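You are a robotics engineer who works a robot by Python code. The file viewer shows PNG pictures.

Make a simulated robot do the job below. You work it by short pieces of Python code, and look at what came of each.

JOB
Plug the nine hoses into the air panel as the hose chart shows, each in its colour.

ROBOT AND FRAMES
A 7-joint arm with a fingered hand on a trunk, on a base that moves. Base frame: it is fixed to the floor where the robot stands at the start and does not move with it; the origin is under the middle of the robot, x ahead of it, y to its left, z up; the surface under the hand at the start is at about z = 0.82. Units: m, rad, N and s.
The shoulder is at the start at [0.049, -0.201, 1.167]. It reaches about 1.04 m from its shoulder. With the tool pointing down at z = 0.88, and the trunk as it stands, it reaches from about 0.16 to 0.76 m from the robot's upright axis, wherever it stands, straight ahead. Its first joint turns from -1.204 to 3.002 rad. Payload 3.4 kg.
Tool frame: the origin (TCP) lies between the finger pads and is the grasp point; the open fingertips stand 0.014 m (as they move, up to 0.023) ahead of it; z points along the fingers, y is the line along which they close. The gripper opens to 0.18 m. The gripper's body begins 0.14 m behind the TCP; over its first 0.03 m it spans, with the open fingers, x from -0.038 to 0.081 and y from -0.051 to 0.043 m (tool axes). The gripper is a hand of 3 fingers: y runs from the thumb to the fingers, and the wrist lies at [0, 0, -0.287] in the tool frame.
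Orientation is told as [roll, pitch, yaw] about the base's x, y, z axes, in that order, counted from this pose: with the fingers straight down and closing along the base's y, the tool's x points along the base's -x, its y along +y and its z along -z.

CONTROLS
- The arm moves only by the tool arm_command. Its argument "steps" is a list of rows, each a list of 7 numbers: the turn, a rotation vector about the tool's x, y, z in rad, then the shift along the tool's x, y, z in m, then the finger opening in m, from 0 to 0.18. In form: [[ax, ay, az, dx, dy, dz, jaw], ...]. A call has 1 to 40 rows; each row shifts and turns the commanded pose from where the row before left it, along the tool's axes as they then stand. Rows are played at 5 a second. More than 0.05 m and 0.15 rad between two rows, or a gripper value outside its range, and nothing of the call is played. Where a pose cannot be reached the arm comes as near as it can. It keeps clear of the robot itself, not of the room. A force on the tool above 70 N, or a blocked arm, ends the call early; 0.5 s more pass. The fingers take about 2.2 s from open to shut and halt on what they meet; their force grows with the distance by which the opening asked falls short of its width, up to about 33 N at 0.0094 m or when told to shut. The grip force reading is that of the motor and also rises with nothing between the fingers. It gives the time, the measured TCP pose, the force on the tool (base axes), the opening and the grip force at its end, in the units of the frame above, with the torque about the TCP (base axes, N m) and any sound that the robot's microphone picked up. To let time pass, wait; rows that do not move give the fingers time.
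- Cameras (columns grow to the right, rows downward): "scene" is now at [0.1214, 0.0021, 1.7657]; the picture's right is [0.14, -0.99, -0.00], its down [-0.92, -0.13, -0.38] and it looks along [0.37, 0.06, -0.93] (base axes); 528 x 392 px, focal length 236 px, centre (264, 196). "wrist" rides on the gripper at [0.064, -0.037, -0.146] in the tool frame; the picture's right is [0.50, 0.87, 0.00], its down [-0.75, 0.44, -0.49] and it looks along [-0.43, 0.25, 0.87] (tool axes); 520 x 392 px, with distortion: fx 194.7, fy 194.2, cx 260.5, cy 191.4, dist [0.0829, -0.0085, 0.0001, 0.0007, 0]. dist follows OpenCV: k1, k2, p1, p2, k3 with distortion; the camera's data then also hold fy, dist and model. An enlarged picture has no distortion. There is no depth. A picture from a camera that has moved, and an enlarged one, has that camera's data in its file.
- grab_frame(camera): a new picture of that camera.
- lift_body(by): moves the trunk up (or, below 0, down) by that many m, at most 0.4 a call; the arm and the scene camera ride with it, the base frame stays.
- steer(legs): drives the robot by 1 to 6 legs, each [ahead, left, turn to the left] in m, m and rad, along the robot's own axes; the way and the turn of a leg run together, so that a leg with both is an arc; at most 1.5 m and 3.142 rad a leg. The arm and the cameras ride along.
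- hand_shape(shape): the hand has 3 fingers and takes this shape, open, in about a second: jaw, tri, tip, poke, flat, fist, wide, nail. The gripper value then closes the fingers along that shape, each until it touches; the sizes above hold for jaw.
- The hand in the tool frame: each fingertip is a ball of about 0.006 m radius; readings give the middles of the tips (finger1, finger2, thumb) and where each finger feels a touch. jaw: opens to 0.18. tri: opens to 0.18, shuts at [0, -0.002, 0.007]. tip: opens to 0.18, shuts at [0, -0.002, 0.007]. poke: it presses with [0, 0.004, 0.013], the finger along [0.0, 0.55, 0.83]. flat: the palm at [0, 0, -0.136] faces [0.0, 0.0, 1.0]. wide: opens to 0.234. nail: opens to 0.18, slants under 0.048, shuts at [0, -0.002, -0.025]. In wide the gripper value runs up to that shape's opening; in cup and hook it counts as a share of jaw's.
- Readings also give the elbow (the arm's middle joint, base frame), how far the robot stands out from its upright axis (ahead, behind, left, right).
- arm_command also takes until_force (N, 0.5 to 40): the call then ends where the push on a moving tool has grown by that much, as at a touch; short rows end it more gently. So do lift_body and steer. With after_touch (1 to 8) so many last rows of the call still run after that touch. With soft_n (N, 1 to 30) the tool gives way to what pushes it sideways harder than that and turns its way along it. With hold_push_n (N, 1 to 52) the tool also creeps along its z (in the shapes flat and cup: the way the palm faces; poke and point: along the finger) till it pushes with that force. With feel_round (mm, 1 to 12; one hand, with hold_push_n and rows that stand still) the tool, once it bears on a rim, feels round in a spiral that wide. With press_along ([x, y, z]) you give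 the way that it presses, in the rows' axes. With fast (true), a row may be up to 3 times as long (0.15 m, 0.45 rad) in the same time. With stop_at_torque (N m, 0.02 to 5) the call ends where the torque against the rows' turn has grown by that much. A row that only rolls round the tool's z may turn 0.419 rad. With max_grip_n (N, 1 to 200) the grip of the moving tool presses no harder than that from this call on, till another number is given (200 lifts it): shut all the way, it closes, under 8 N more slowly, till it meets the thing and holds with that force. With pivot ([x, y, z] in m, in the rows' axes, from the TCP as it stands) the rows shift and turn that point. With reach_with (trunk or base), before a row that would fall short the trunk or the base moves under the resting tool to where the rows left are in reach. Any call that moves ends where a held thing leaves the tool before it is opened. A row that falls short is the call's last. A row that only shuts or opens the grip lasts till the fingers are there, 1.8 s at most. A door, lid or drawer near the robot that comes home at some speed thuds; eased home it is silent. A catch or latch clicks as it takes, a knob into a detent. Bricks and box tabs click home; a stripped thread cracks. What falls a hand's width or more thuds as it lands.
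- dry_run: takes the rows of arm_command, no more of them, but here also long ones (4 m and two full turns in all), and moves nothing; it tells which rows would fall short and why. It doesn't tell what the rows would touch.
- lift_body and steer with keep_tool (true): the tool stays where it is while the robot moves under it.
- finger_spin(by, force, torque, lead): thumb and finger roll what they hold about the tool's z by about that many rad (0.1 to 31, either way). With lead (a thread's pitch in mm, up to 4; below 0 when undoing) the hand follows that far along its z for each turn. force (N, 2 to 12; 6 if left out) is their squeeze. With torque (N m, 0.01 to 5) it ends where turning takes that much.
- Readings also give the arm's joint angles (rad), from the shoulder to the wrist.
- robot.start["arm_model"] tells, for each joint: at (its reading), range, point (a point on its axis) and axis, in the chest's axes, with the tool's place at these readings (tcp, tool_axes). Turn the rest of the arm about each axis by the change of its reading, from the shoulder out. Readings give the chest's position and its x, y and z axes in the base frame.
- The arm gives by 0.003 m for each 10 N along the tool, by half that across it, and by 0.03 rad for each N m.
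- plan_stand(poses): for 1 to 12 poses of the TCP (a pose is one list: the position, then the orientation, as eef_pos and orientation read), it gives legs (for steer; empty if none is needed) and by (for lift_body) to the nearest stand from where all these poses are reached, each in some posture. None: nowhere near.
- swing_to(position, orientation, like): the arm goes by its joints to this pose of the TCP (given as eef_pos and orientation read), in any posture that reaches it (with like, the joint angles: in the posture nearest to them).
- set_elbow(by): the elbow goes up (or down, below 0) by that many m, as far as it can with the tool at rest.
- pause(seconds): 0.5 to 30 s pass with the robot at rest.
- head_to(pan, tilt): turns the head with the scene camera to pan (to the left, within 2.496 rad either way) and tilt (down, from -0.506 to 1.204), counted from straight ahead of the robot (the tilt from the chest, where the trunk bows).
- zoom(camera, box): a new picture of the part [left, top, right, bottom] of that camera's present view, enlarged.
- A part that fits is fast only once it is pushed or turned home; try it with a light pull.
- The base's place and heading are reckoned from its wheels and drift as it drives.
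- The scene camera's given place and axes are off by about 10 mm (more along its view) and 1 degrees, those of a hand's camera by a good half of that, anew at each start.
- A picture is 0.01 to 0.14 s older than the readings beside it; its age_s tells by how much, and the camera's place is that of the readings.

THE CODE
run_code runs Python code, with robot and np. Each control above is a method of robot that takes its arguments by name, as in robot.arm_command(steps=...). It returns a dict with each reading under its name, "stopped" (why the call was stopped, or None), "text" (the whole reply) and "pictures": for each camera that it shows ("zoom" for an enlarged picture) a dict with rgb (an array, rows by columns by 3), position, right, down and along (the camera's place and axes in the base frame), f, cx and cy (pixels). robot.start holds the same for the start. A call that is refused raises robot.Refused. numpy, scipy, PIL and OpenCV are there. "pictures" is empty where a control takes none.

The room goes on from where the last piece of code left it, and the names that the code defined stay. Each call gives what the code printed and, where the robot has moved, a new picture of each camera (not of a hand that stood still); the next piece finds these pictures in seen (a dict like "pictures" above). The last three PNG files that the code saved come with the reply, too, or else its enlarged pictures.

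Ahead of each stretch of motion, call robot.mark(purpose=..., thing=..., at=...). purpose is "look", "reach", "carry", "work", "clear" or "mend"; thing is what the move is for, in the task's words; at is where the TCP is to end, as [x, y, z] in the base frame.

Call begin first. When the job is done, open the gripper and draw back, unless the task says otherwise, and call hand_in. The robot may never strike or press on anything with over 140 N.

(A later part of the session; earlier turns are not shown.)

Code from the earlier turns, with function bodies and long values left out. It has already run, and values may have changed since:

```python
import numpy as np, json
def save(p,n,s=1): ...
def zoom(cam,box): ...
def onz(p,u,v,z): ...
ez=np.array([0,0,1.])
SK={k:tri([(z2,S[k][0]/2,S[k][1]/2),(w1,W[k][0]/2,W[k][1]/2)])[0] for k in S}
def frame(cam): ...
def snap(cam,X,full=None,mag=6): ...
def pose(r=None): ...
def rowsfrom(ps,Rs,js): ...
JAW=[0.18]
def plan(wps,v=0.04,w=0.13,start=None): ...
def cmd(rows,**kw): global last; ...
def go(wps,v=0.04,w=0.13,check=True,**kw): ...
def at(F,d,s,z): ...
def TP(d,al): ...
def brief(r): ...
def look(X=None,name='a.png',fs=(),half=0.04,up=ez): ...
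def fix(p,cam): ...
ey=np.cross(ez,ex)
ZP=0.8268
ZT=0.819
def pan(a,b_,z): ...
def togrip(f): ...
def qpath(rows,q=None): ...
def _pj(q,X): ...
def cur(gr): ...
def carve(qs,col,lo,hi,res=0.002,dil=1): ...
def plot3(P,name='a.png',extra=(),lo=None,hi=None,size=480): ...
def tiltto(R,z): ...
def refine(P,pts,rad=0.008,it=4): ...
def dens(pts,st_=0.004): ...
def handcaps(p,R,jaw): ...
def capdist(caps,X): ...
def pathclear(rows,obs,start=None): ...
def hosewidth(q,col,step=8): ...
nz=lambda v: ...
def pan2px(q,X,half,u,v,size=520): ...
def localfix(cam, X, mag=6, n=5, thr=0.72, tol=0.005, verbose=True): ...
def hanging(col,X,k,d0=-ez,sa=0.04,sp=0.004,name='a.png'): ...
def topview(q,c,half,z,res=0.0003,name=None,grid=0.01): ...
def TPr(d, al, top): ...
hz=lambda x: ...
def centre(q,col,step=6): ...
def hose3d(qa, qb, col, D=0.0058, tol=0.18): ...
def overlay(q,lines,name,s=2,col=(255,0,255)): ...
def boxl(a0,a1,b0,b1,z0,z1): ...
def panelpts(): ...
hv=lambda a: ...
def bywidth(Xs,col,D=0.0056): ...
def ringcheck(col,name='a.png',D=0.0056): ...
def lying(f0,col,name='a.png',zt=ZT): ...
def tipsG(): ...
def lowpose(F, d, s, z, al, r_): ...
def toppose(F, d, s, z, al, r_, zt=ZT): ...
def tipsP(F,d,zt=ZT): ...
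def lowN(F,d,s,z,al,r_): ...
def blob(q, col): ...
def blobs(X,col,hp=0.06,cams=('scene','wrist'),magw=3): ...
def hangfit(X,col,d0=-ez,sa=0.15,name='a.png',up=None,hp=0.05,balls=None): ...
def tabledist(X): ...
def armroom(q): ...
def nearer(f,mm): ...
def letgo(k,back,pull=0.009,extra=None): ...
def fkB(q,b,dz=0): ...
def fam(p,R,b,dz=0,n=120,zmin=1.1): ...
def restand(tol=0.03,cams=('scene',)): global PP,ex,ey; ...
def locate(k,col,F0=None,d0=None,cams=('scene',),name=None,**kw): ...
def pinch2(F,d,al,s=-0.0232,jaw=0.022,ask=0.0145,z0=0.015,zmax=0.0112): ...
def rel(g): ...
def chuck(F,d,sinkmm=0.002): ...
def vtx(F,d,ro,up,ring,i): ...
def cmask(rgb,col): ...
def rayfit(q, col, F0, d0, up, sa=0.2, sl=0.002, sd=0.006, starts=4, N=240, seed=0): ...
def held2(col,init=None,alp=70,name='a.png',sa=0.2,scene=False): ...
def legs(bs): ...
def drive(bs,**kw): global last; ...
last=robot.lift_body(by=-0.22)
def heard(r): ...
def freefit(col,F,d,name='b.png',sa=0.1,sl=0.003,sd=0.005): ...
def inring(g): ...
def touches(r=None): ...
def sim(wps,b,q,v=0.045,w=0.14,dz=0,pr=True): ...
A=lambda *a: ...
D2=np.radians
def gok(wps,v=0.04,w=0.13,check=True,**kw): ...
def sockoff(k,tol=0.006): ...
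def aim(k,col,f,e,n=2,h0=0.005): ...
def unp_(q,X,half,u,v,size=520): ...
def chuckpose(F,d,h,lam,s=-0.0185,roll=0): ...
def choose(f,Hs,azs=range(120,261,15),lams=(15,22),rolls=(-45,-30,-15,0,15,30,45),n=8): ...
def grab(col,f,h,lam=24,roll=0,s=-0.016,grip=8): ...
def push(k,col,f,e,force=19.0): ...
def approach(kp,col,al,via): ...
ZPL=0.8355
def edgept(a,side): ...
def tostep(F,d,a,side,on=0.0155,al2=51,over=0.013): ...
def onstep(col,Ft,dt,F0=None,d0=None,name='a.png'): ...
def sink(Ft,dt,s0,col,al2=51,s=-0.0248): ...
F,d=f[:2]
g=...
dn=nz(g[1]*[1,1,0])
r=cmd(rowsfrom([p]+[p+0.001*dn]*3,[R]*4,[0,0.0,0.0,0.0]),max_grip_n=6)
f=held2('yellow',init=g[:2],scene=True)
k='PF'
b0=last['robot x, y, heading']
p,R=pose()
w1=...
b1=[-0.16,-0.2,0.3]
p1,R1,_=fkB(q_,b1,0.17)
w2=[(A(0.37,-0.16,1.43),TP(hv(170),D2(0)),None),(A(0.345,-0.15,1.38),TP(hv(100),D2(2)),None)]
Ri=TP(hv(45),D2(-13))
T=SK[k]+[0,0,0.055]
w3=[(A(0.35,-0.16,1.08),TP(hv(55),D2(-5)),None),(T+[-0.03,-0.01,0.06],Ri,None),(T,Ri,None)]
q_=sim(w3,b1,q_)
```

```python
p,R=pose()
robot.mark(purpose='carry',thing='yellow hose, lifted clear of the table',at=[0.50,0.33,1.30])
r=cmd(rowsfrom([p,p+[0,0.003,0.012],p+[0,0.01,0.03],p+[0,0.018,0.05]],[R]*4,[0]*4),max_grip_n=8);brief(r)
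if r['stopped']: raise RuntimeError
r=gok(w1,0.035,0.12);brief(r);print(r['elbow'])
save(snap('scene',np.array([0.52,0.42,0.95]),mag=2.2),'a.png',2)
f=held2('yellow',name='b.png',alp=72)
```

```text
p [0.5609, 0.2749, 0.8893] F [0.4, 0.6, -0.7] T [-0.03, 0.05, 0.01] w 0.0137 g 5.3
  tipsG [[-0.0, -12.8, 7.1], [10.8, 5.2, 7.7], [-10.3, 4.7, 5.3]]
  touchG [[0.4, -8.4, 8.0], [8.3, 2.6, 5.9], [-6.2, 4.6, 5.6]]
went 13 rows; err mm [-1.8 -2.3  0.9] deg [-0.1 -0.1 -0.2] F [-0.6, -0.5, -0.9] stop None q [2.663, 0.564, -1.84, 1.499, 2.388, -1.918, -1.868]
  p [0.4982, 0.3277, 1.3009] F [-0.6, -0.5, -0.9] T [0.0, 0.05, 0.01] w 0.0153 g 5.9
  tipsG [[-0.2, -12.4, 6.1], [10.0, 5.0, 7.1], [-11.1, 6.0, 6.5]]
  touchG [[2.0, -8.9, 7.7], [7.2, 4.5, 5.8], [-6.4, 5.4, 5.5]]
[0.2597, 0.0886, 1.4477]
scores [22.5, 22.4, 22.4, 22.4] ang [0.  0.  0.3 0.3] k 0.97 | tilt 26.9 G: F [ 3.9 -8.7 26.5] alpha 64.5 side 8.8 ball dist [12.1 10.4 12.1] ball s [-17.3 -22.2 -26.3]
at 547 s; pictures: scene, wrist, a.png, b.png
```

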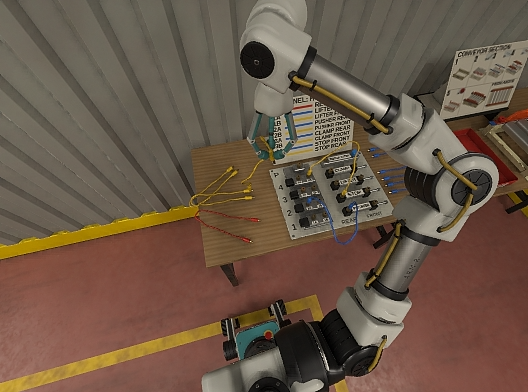

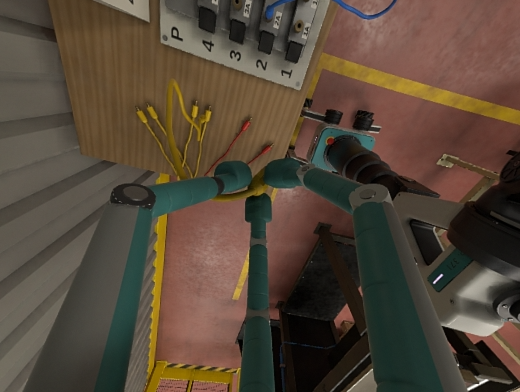

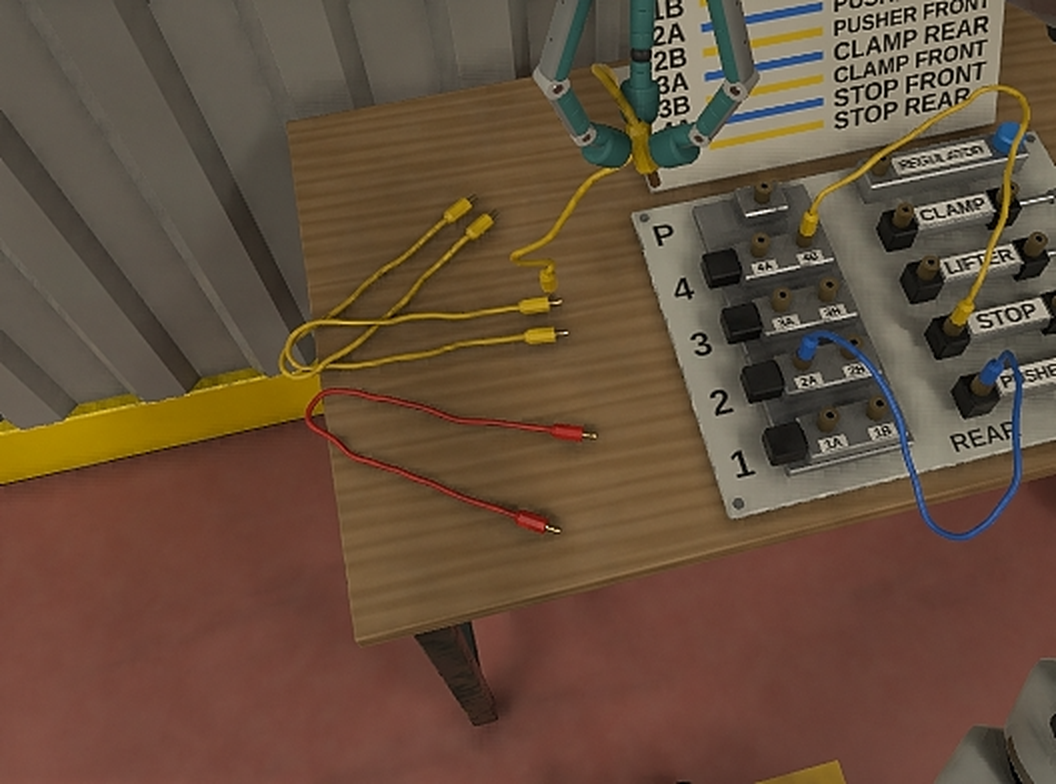

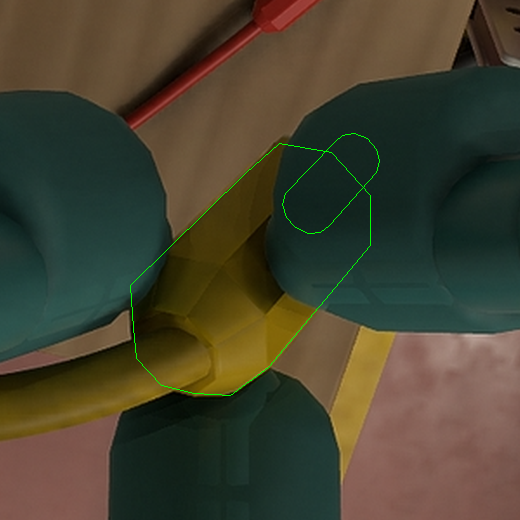

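```python
k='3B';p,R=pose()
robot.mark(purpose='carry',thing='yellow hose to the front edge, plug to 3B',at=[0.36,0.17,1.30])
r=gok([(A(0.515,0.335,1.305),TP(hv(268),D2(0)),None)],0.035,0.12);brief(r)
f=held2('yellow',init=cur(togrip(f)) if False else None,name='b.png',alp=68)
q_=np.array(last['joint angles']);b1=[-0.17,0.14,0.35];p1,R1,_=fkB(q_,b1);print(p1)
Ri=TP(hv(285),D2(-18));T=SK[k]+[0,0,0.055]
w3=[(A(0.35,0.18,1.10),TP(hv(282),D2(-8)),None),(A(0.50,0.20,1.07),Ri,None),(T+[-0.01,0.04,0.06],Ri,None),(T,Ri,None)]
q_=sim(w3,b1,q_)
```

```text
went 6 rows; err mm [-0.1  2.6 -0.9] deg [-0.1 -0.1  0.1] F [-0.4, -0.4, -0.5] stop None q [2.548, 0.546, -1.691, 1.44, 2.299, -1.988, -2.525]
  p [0.5149, 0.3376, 1.3041] F [-0.4, -0.4, -0.5] T [-0.01, 0.05, 0.01] w 0.0157 g 5.9
  tipsG [[-0.2, -12.4, 6.1], [9.7, 6.0, 5.6], [-11.5, 5.9, 7.0]]
  touchG [[0.8, -8.4, 8.2], [6.9, 4.7, 6.1], [-7.3, 5.4, 6.4]]
scores [8.3, 8.3, 7.9, 7.8] ang [0.  6.9 0.1 5.8] k 0.974 | tilt 36.3 G: F [  3.4 -10.4  22.1] alpha 54.4 side 8.3 ball dist [11.  10.3 12.4] ball s [-12.2 -21.8 -23.7]
[0.36822269 0.1711213  1.30806442]
17 rows; end [ 1.5   0.86 -1.17  1.31  1.67 -1.63 -3.    0.04  1.13] min margins [0.45 1.03 0.77 0.5  0.57 0.13 0.  ] err 0.039 elbow 1.13
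at 549 s; pictures: scene, wrist, b.png
```

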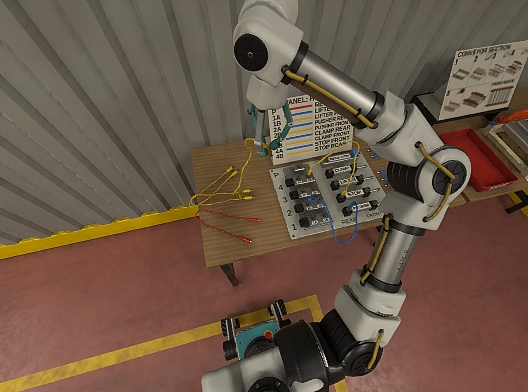

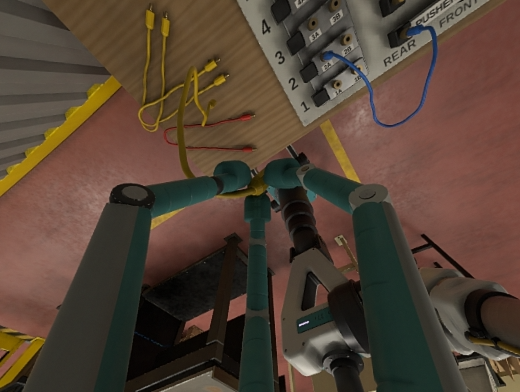

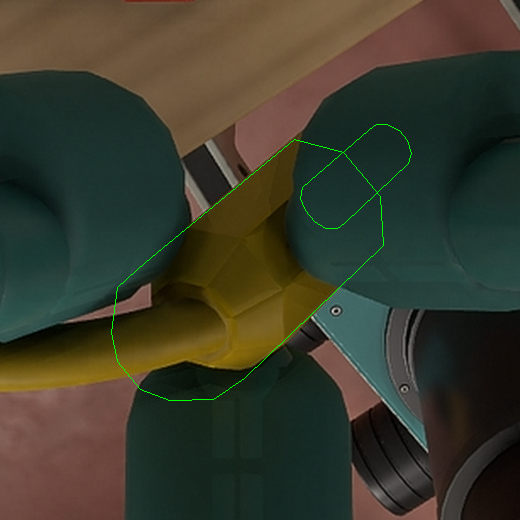

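```python
p,R=pose();Ri=TP(hv(248),D2(-22));T=SK[k]+[0,0.004,0.07]
w3=[(A(0.48,0.25,1.27),TP(hv(250),D2(0)),None),(A(0.51,0.22,1.14),TP(hv(248),D2(-8)),None),(A(0.58,0.16,1.03),Ri,None),(T,Ri,None)]
q_=sim(w3,last['robot x, y, heading'],np.array(last['joint angles']))
robot.mark(purpose='carry',thing='yellow hose plug to 3B',at=T.tolist())
r=gok(w3,0.04,0.14);brief(r)
f=held2('yellow',name='b.png',alp=70,scene=True);e=sockoff(k,0.008);print('tip off mm',((f[0]+0.0142*f[1]-SK[k]-e)*1000).round(1))
save(snap('scene',np.array([0.55,0.25,0.88]),mag=3),'a.png',2)
```

```text
13 rows; end [ 2.16  1.29 -2.    1.73  1.95 -1.29 -2.79  0.    1.22] min margins [0.34 1.06 0.56 0.55 0.55 0.02 0.21] err 0.0 elbow 1.22
went 13 rows; err mm [ 1.7 -2.4  3.6] deg [0.2 0.1 0.1] F [-1.2, 0.0, 0.7] stop None q [2.147, 1.295, -1.958, 1.761, 1.934, -1.314, -2.759]
  p [0.6068, 0.0943, 0.954] F [-1.2, 0.0, 0.7] T [-0.04, -0.02, 0.0] w 0.0136 g 5.0
  tipsG [[-0.5, -13.0, 6.0], [10.4, 5.0, 6.4], [-10.6, 6.0, 7.4]]
  touchG [[0.6, -8.6, 7.7], [6.5, 4.5, 5.4], [-6.7, 4.1, 6.1]]
scores [19.6, 19.3, 19.3, 19.2] ang [0.  0.1 0.3 0.2] k 0.967 | tilt 11.3 G: F [ 5.3 -8.1 27.4] alpha 65.7 side 11.2 ball dist [13.5 10.3 11.9] ball s [-18.3 -23.1 -26.7]

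socket offset mm [-0.6  2.6  0. ] ['3B', '4A', 'LR', 'P'] [1 1 1 1]
tip off mm [-4.2  4.  31.2]
at 556 s; pictures: scene, wrist, b.png, a.png
```

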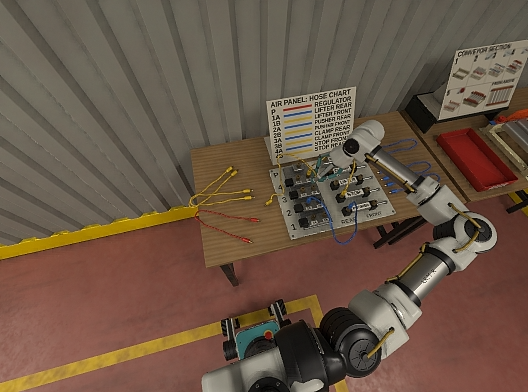

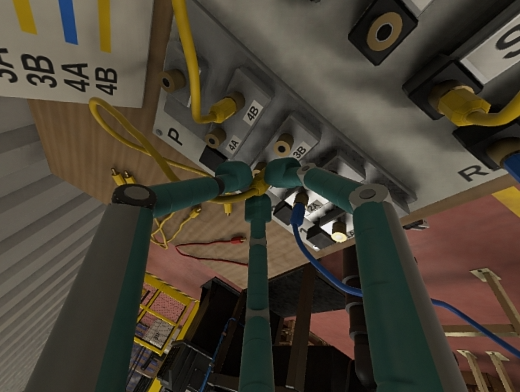

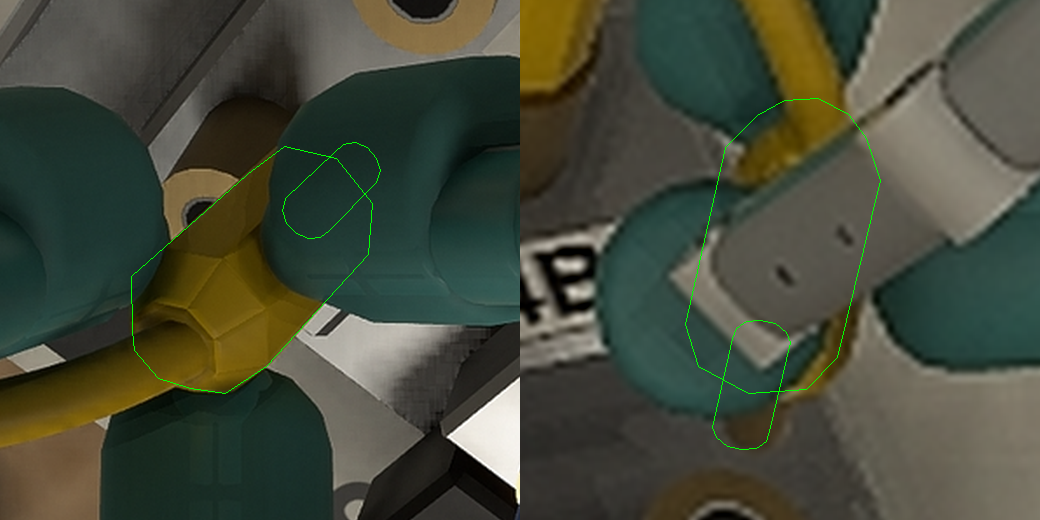

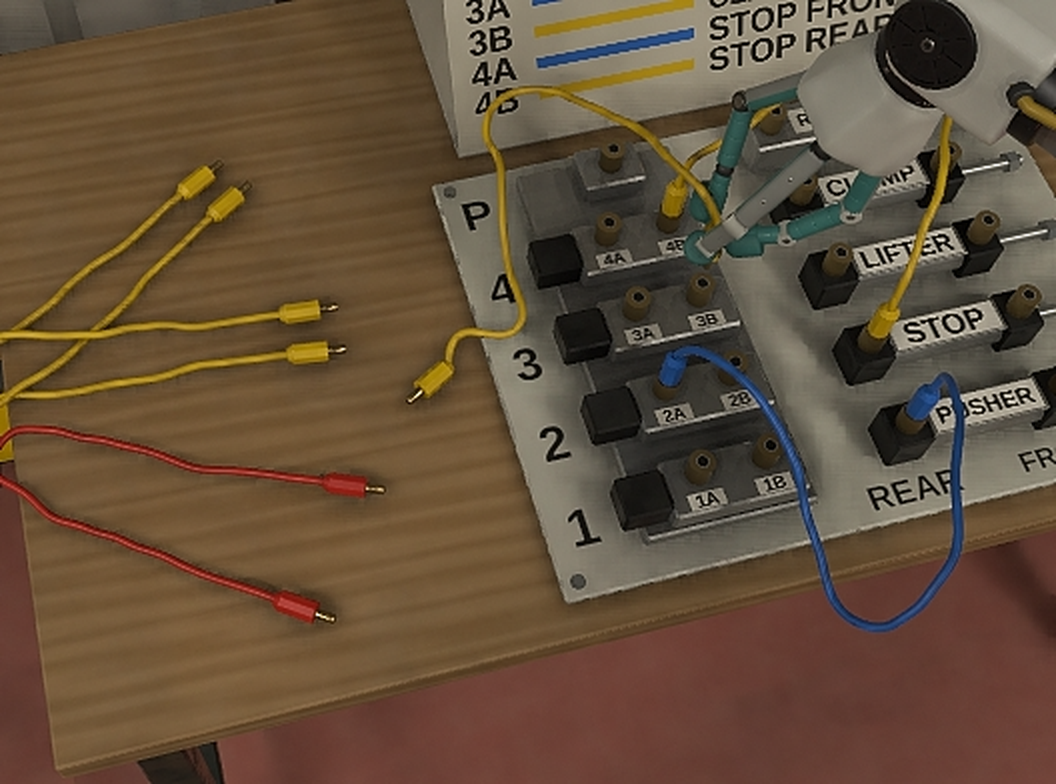

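```python
robot.mark(purpose='work',thing='yellow hose plug into 3B',at=(SK[k]+[0,0,0.025]).tolist())
f,off,e=aim(k,'yellow',f,e)
if off[2]<-0.003 and np.linalg.norm(off[:2])<0.003: ok=push(k,'yellow',f,e)
```

```text
went 3 rows; err mm [-1.7  0.6 -0.8] deg [-0.3  0.1 -0.1] F [0.6, -0.3, -0.8] stop None q [2.108, 1.45, -1.976, 1.986, 1.702, -1.117, -2.709]
scores [20.0, 19.8, 19.8, 19.7] ang [0.  0.2 0.1 0.5] k 0.964 | tilt 3.7 G: F [ 7.1 -8.5 29.7] alpha 68.9 side 9.9 ball dist [13.3  9.  12.6] ball s [-21.5 -24.4 -29. ]

socket offset mm [-2.6  0.9  0. ] ['2B', '4A', 'LR'] [1 1 1]
tip off mm [-0.1  4.2  1.9] [[-0.0005, -0.013], [0.0109, 0.0043], [-0.0093, 0.0057]]
went 1 rows; err mm [ 1.4  0.5 -0.7] deg [ 0.2 -0.   0.2] F [-0.5, -0.6, -0.1] stop None q [2.114, 1.401, -1.97, 1.957, 1.702, -1.182, -2.688]
scores [22.2, 21.9, 20.4, 9.0] ang [0.  0.  0.8 1.2] k 0.97 | tilt 1.1 G: F [ 6.2 -8.9 29.4] alpha 68.1 side 10.5 ball dist [12.6 10.6 11.6] ball s [-21.4 -25.3 -28.9]

socket offset mm [-0.5  0.8  0. ] ['2B', '4A', 'LR', 'P'] [1 1 1 1]
tip off mm [-0.3 -0.4  4.9] [[0.0004, -0.0127], [0.0103, 0.0064], [-0.0093, 0.0057]]
went 7 rows; err mm [-0.2  1.4  3.5] deg [-0.2  0.1 -0. ] F [0.8, 1.0, 1.2] stop stopped in row 7: the force on the tool changed by as much as was asked; the commanded pose now lies on the row's line, as far along as the tool got q [2.087, 1.417, -1.972, 1.967, 1.686, -1.14, -2.693]
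  p [0.604, 0.0921, 0.9206] F [0.8, 1.0, 1.2] T [0.01, 0.03, 0.0] w 0.0143 g 7.9
  tipsG [[-0.4, -12.6, 6.1], [10.7, 6.6, 5.5], [-9.3, 5.7, 6.7]]
  touchG [[1.4, -9.0, 7.3], [7.0, 3.3, 6.2], [-6.4, 4.4, 5.9]]
  > stopped in row 7: the force on the tool changed by as much as was asked; the commanded pose now lies on the row's line, as far along as the tool got
scores [21.3, 21.0, 20.9, 20.7] ang [0.  0.  0.2 0. ] k 0.971 | tilt 0.6 G: F [ 6.5 -8.9 28. ] alpha 67.4 side 11.0 ball dist [12.2 10.9 11.9] ball s [-19.8 -25.4 -27.8]
tip off mm [-0.9  1.1 -3.9]
went 11 rows; err mm [-1.7 -0.4  8.6] deg [ 0.   0.5 -0.1] F [-2.7, 1.1, 13.9] stop None q [2.056, 1.419, -1.976, 1.963, 1.669, -1.105, -2.704]
  p [0.6026, 0.0911, 0.9079] F [-2.7, 1.1, 13.9] T [0.04, 0.03, -0.02] w 0.0152 g 7.9
  tipsG [[-0.2, -9.3, 4.8], [10.2, 8.3, 5.6], [-10.6, 5.9, 6.6]]
  touchG [[0.5, -8.1, 7.2], [5.8, 5.5, 6.3], [-6.3, 4.5, 5.7]]
  > heard: snap
went down mm 12.7 of 10.3
at 565 s; pictures: scene, wrist, b.png, a.png
```

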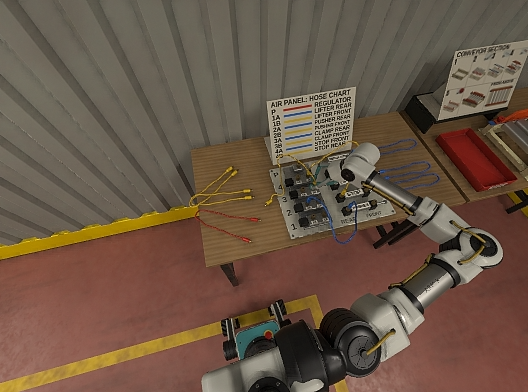

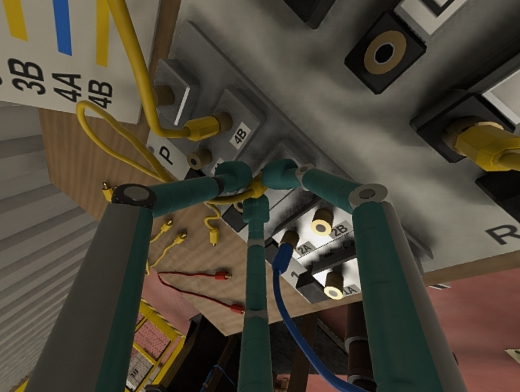

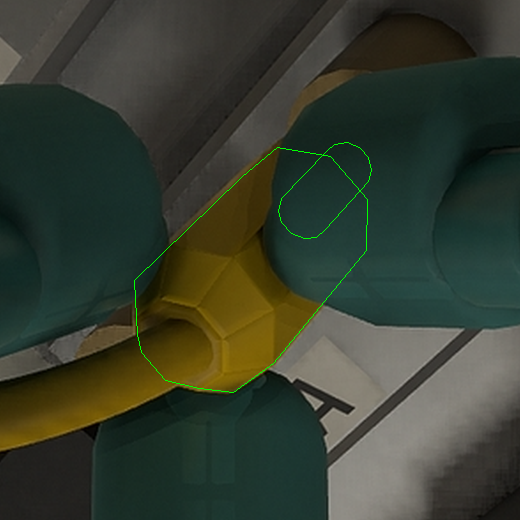

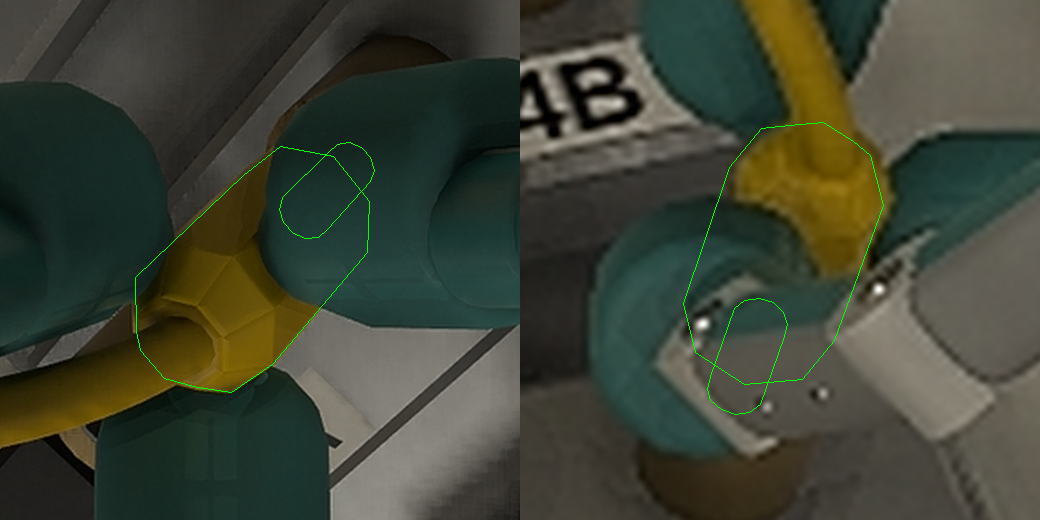

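```python
r=letgo('3B',0.02*hv(225),pull=0.014,extra=[(A(0.55,0.09,1.06),TP(hv(235),D2(-12)),0.036),(A(0.52,0.25,1.06),TP(hv(205),D2(0)),0.036)]);PP=panelpts()
restand(cams=('wrist','scene'),tol=0.008)
save(frame('wrist'),'a.png',2);q=fix(snap('scene',np.array([0.62,0.25,0.86]),mag=4),'scene');save(q,'b.png',2)
```

```text
pull: F [0.1, 0.8, -6.5] rose mm 3.4 ['mean force: [1.41, 1.11, -4.4]']
went 13 rows; err mm [ 0.5 -0.2  0.8] deg [ 0.4 -0.   0.1] F [0.6, -0.2, -0.3] stop None q [2.302, 0.951, -1.829, 2.019, 2.002, -1.665, -1.395]
wrist 4A [-0.4  1.4] 0.84 | wrist 3A [-0.6  1.2] 0.79 | scene 1A [-0.1 -0.1] 0.78 | scene CR [-0.1 -0.1] 0.8 | scene LR [-0.1 -0.1] 0.79 | 
rms mm 0.05 max 0.24 cal [[ 2.2 -4.3  6.5  6.5  3.7  4.1]
 [ 0.1  1.4  3.5 -4.  10.  -5.8]] sd wrist [0.4 0.4 0.7 0.5 0.5 0.8] stands [[ 6.7 -2.7 -1.6]
 [ 6.1 -0.   2.9]
 [ 5.8  0.1  2.7]
 [ 5.9  0.1  2.5]
 [ 6.7 -1.2  0.7]
 [ 1.6 -2.8 -0.9]
 [-2.   0.1  3.4]
 [ 0.  -0.4  6. ]
 [ 2.3 -1.7  4.2]] sd sock [0.4  0.49 0.65]
panel shift mm [-0.4  1.1] deg 0.06 5
at 572 s; pictures: scene, wrist, a.png, b.png
```

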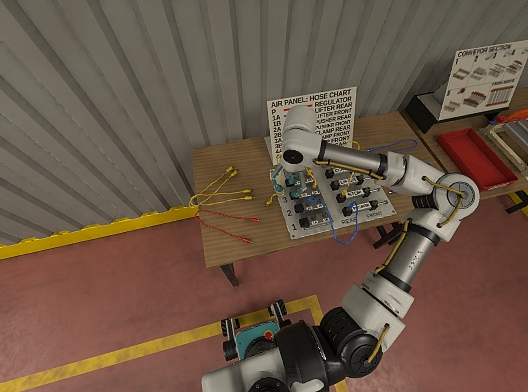

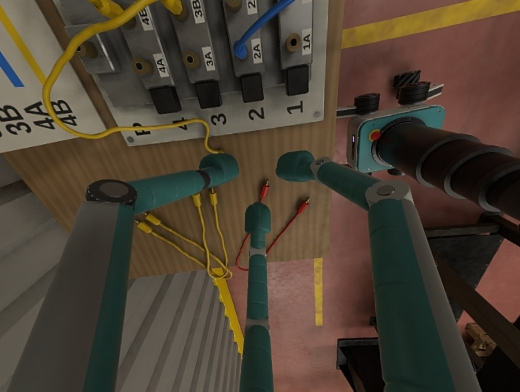

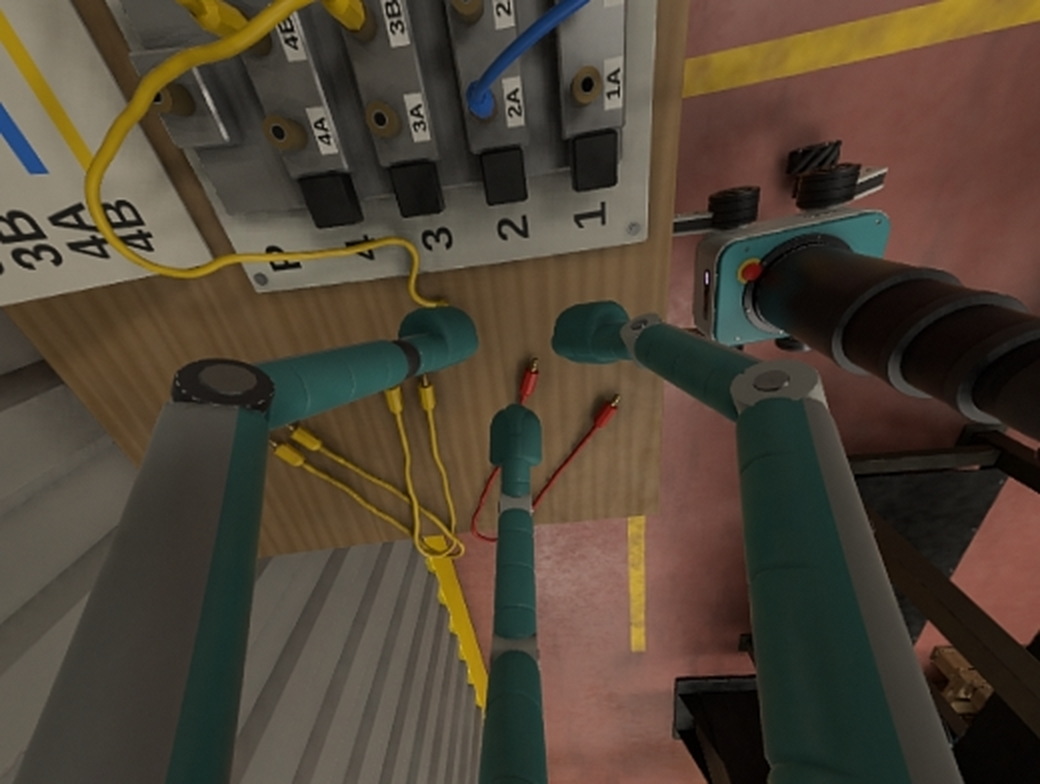

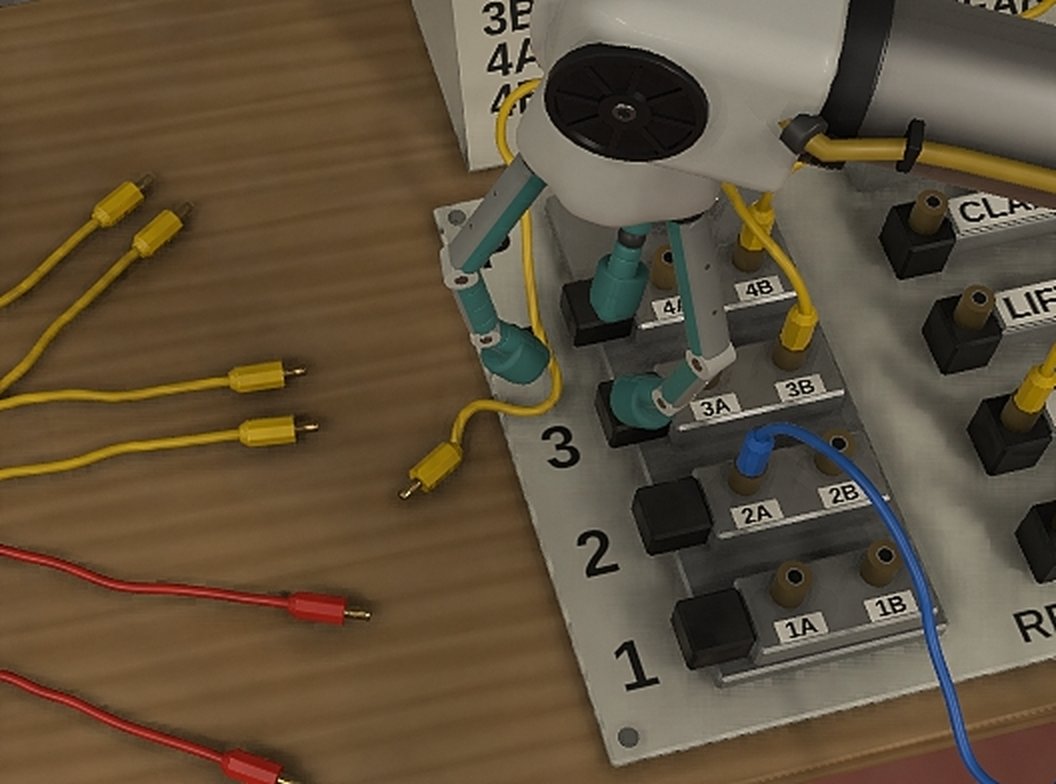

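```python
F0=onz(q,422/2,480/2,ZP);R0p=onz(q,452/2,450/2,ZP);f=locate('Y1a','yellow',F0,nz(F0-R0p),name='c.png',pitch=True,freez=True)
def crosspose(F,d,side,finger=0,s=-0.0148):
    # upright hand across a lying plug; the single finger (0 finger1, 1 finger2, 2 thumb) on the plug's left (side=1) or right
    d=nz(d*[1,1,0]);l=np.cross(ez,d)*side;hd=np.degrees(np.arctan2(l[1],l[0]))+[0,120,-120][finger]
    return at(F,d,s,ZT+0.0088+0.007)-0.004*l,TP(hv(hd),0)
T,Rv=crosspose(f[0],f[1],1);print(T)
robot.mark(purpose='reach',thing='yellow hose, free plug',at=T.tolist())
r=gok([(T+[-0.01,0.0,0.09],Rv,0.034),(T+[0,0,0.022],Rv,0.032,0.02)],0.04);print(r['elbow'])
f=locate('Y1a','yellow',cams=('wrist',),name='b.png',pitch=True,freez=False);print(tipsP(f[0],nz(f[1]*[1,1,0])))
```

```text
Y1a [0.5673 0.3131 0.8632] dir 123.3 pitch 3.1 rms 0.53 moved [-19.    6.8  36.4]
  fit failed
[0.5983279  0.29684951 0.8348    ]
went 8 rows; err mm [ 1.6  0.7 -1. ] deg [-0.2 -0.2  0.3] F [0.8, 0.7, -0.6] stop None q [1.974, 0.771, -1.993, 1.866, 1.717, -1.312, -1.599]
[0.3596, 0.0315, 1.2344]
Y1a [1.2182 0.0062 0.8268] dir 10.4 pitch 0.0 rms inf moved [ 721.3 -325.3    0. ]
  fit failed
[[73.7 63.  29.6]
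 [45.5 90.4 28. ]
 [82.6 99.9 30.5]]
at 574 s; pictures: scene, wrist, 1908_zoom.png, 1912_zoom.png
```

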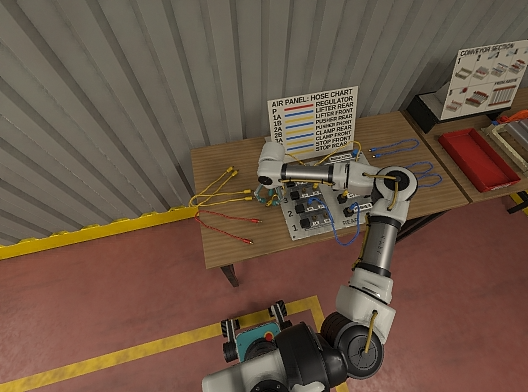

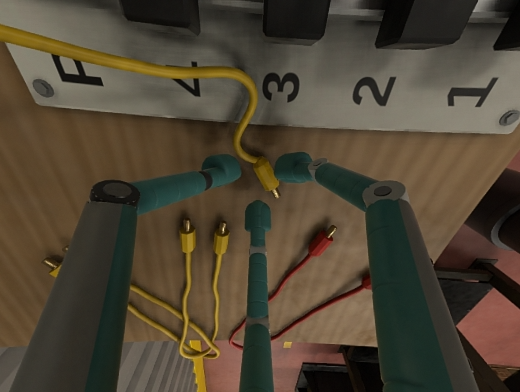

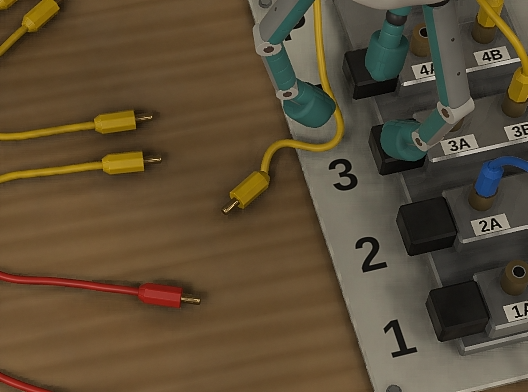

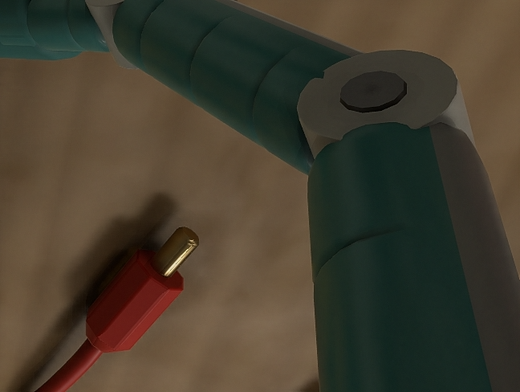

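```python
f=locate('Y1a','yellow',F0,nz(F0-R0p),cams=('wrist',),name='b.png')
def crosspinch(f,side,finger=0,grip=5):
    T,Rv=crosspose(f[0],f[1],side,finger);dn=nz(f[1]*[1,1,0])
    r=gok([(T+[0,0,0.008],Rv,None)],v=0.012,check=False)
    r=go([(T-[0,0,0.004],Rv,None)],v=0.002,until_force=3.0,check=False);t=tipsP(f[0],dn);print(t)
    if t[:,2].mean()>11: brief(r);return False
    p,R=pose();e=np.clip((T-p)*[1,1,0],-0.002,0.002)
    r=cmd(rowsfrom([p]+[p+e]*3,[R]*4,[0,0.008,0.008,0.008]),max_grip_n=grip);brief(r);print(tipsP(f[0],dn));return touches()==3
ok=crosspinch(f,1);save(zoom('wrist',[195,135,325,233]),'a.png',2)
```

```text
Y1a [0.5858 0.3081 0.8268] dir 123.2 pitch 0.0 rms 0.27 moved [-0.5  1.8  0. ]
went 2 rows; err mm [-1.   0.2  0.5] deg [-0.1  0.1 -0.3] F [0.7, 0.4, -0.9] stop None q [1.995, 0.771, -2.033, 1.888, 1.71, -1.276, -1.532]
went 7 rows; err mm [ 1.1 -0.6  3.7] deg [-0.2  0.1 -0.3] F [-0.3, 0.4, 1.2] stop stopped in row 7: the force on the tool changed by as much as was asked; the commanded pose now lies on the row's line, as far along as the tool got q [1.976, 0.771, -2.035, 1.885, 1.695, -1.264, -1.531]
[[-15.7  17.6   8.2]
 [  3.9 -16.2   7.9]
 [-34.2 -15.5   9.3]]
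  p [0.5953, 0.2994, 0.8345] F [-0.2, -0.1, 0.5] T [0.01, 0.0, 0.0] w 0.0197 g 4.7
  tipsG [[0.9, -16.5, 7.8], [9.7, 7.1, 6.3], [-11.2, 7.0, 5.6]]
  > mean force: [0.07, -0.07, 0.37]
  touchG [[-0.0, -12.5, 6.2], [9.5, 3.8, 5.9], [-10.2, 1.6, 6.2]]
[[-11.7  13.2   7.7]
 [ -2.8 -10.3   9.2]
 [-23.6 -10.3   9.9]]
at 579 s; pictures: scene, wrist, b.png, a.png
```

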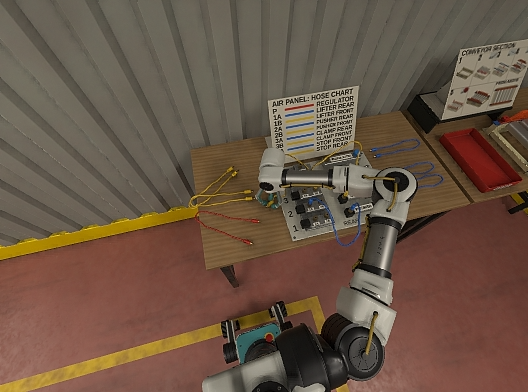

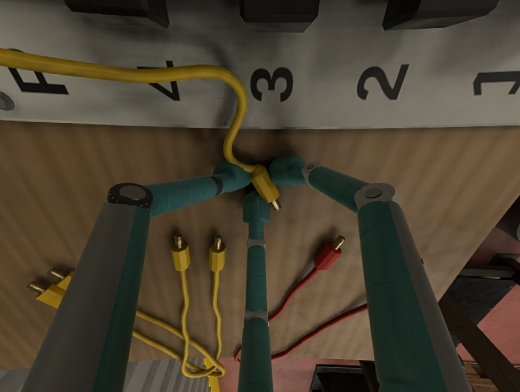

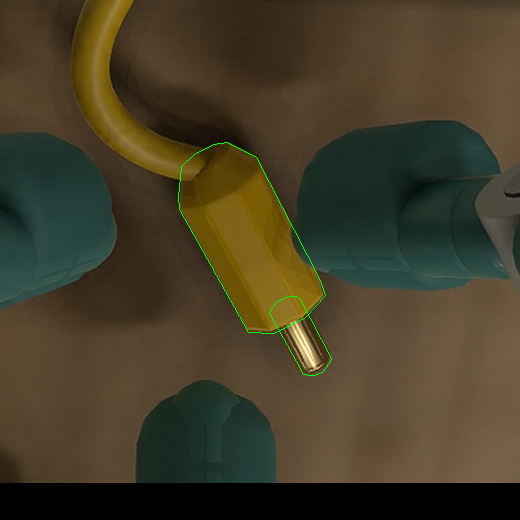

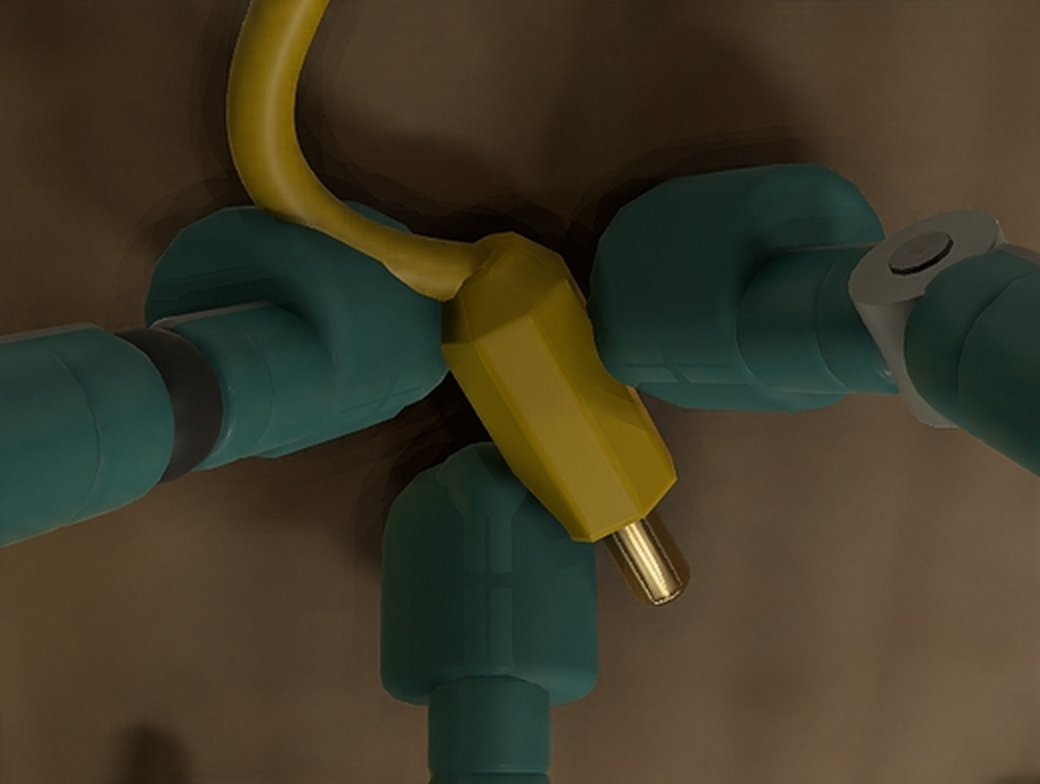

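```python
p,R=pose()
robot.mark(purpose='carry',thing='yellow hose, free plug over the front edge',at=[0.31,0.23,0.72])
r=gok([(p+[0,0.005,0.05],R,None),(A(0.52,0.35,0.94),TP(hv(220),0),None)],0.035)
drive([[-0.25,0.27,0.25]]);brief(last)
Rr=tiltto(TP(hv(235),0),[np.sin(D2(22)),-0.12,-np.cos(D2(22))])
wps=[(A(0.295,0.25,0.85),tiltto(TP(hv(230),0),[0.2,-0.05,-1]),None),(A(0.32,0.235,0.735),Rr,None)]
rows=plan(wps,0.035);Q=qpath(rows);print(Q[-1].round(2),np.min([armroom(q[:7]) for q in Q],0))
r=gok(wps,0.035);brief(r)
save(snap('scene',np.array([0.45,0.2,0.82]),mag=3),'a.png',2)
```

```text
went 5 rows; err mm [ 2.8 -1.6 -0.2] deg [-0.2 -0.4  0.4] F [-1.0, -1.1, -0.6] stop None q [2.112, 0.764, -1.925, 2.089, 1.833, -1.388, -1.442]
base [-0.2559, 0.2642, 0.264] None tcp [0.2975, 0.2604, 0.9399] g 5.0 0.0153
  p [0.2975, 0.2604, 0.9399] F [-1.4, 0.5, -0.6] T [0.02, 0.01, -0.02] w 0.0153 g 5.0
  tipsG [[-0.7, -15.6, 7.2], [7.6, 7.4, 6.8], [-8.7, 4.3, 6.1]]
  touchG [[-0.5, -11.6, 7.8], [7.8, 3.3, 6.3], [-9.7, 3.0, 5.9]]
[ 1.78  0.68 -2.3   2.19  0.88 -1.24 -1.05  0.  ] [0.332 0.185 0.062]
went 6 rows; err mm [-1.4  0.9  0.2] deg [-0.1 -0.1 -0. ] F [0.3, -0.1, 0.0] stop None q [1.712, 0.709, -2.206, 2.206, 0.864, -1.318, -1.084]
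  p [0.3186, 0.2359, 0.7352] F [0.3, -0.1, 0.0] T [0.0, -0.02, 0.01] w 0.0153 g 4.8
  tipsG [[-1.3, -16.9, 6.6], [7.6, 7.4, 6.8], [-8.7, 4.3, 6.1]]
  touchG [[-1.0, -12.2, 6.7], [7.0, 2.8, 6.3], [-8.8, 3.4, 5.5]]
at 585 s; pictures: scene, wrist, a.png
```

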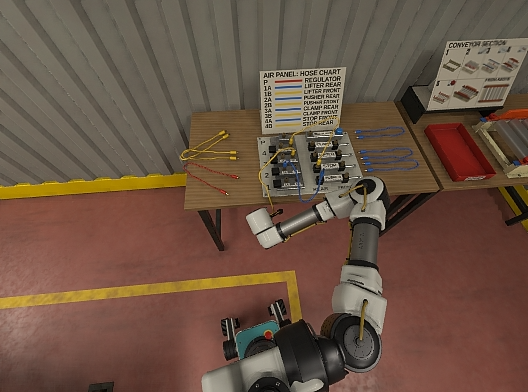

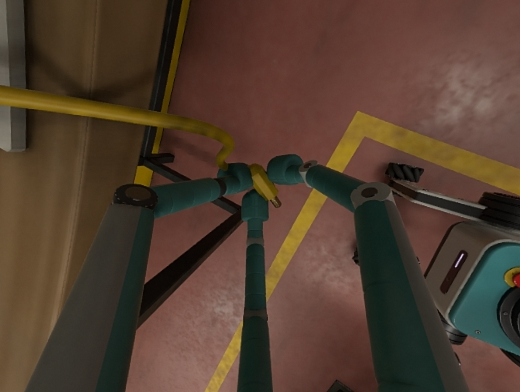

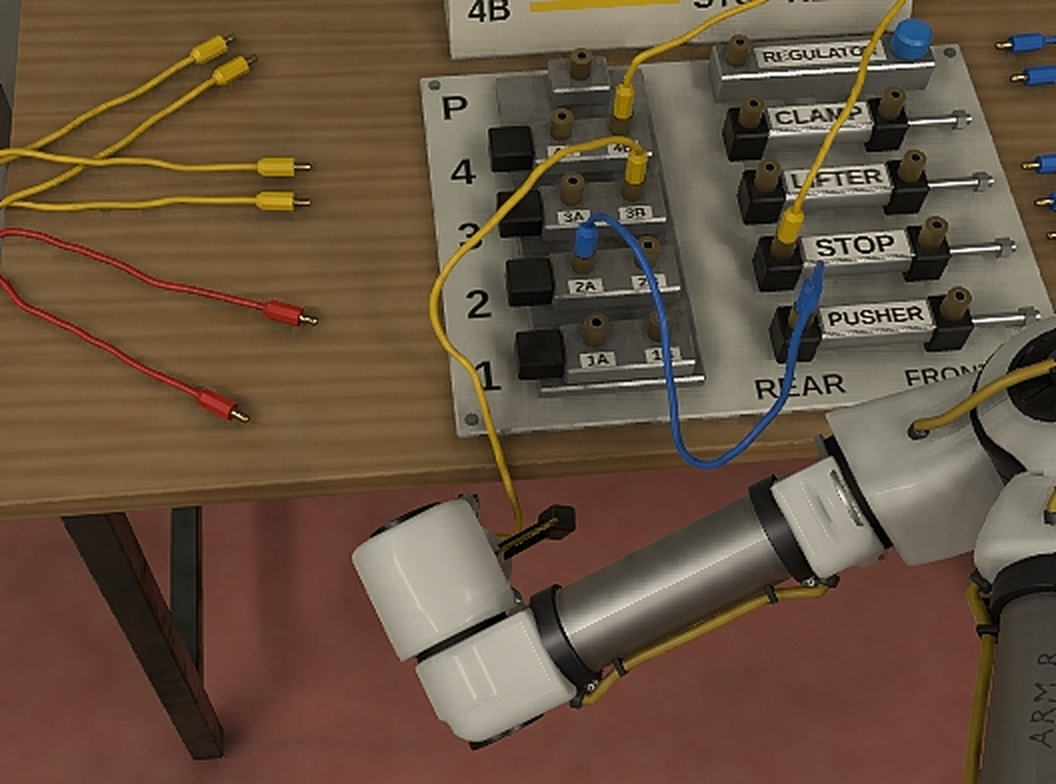

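```python
p,R=pose()
robot.mark(purpose='clear',thing='yellow hose, free plug',at=[0.24,0.24,0.72])
r=go([(p+[0.01,0,-0.025],R,None)],0.015);r=cmd([[0,0,0,0,0,0,0.05]])
r=gok([(A(0.27,0.245,0.735),R,0.05),(A(0.235,0.24,0.70),TP(hv(190),D2(-25)),0.05)],0.03)
last=robot.pause(seconds=2.0)
qn=fix(frame('wrist'),'wrist');qs_=fix(snap('scene',A(0.37,0.22,0.7),mag=6),'scene');save(qn,'a.png',2);save(qs_,'b.png',2)
```

```text
went 2 rows; err mm [1.7 0.1 0.4] deg [0. 0. 0.] F [0.3, -0.5, 0.3] stop None q [1.644, 0.703, -2.187, 2.14, 0.824, -1.299, -1.11]
went 9 rows; err mm [ 2.4 -2.7  0.6] deg [ 0.1  0.1 -0.1] F [-0.8, -0.2, -0.2] stop None q [1.356, 0.901, -2.094, 2.389, 0.4, -1.353, -0.213]
at 592 s; pictures: scene, wrist, a.png, b.png
```

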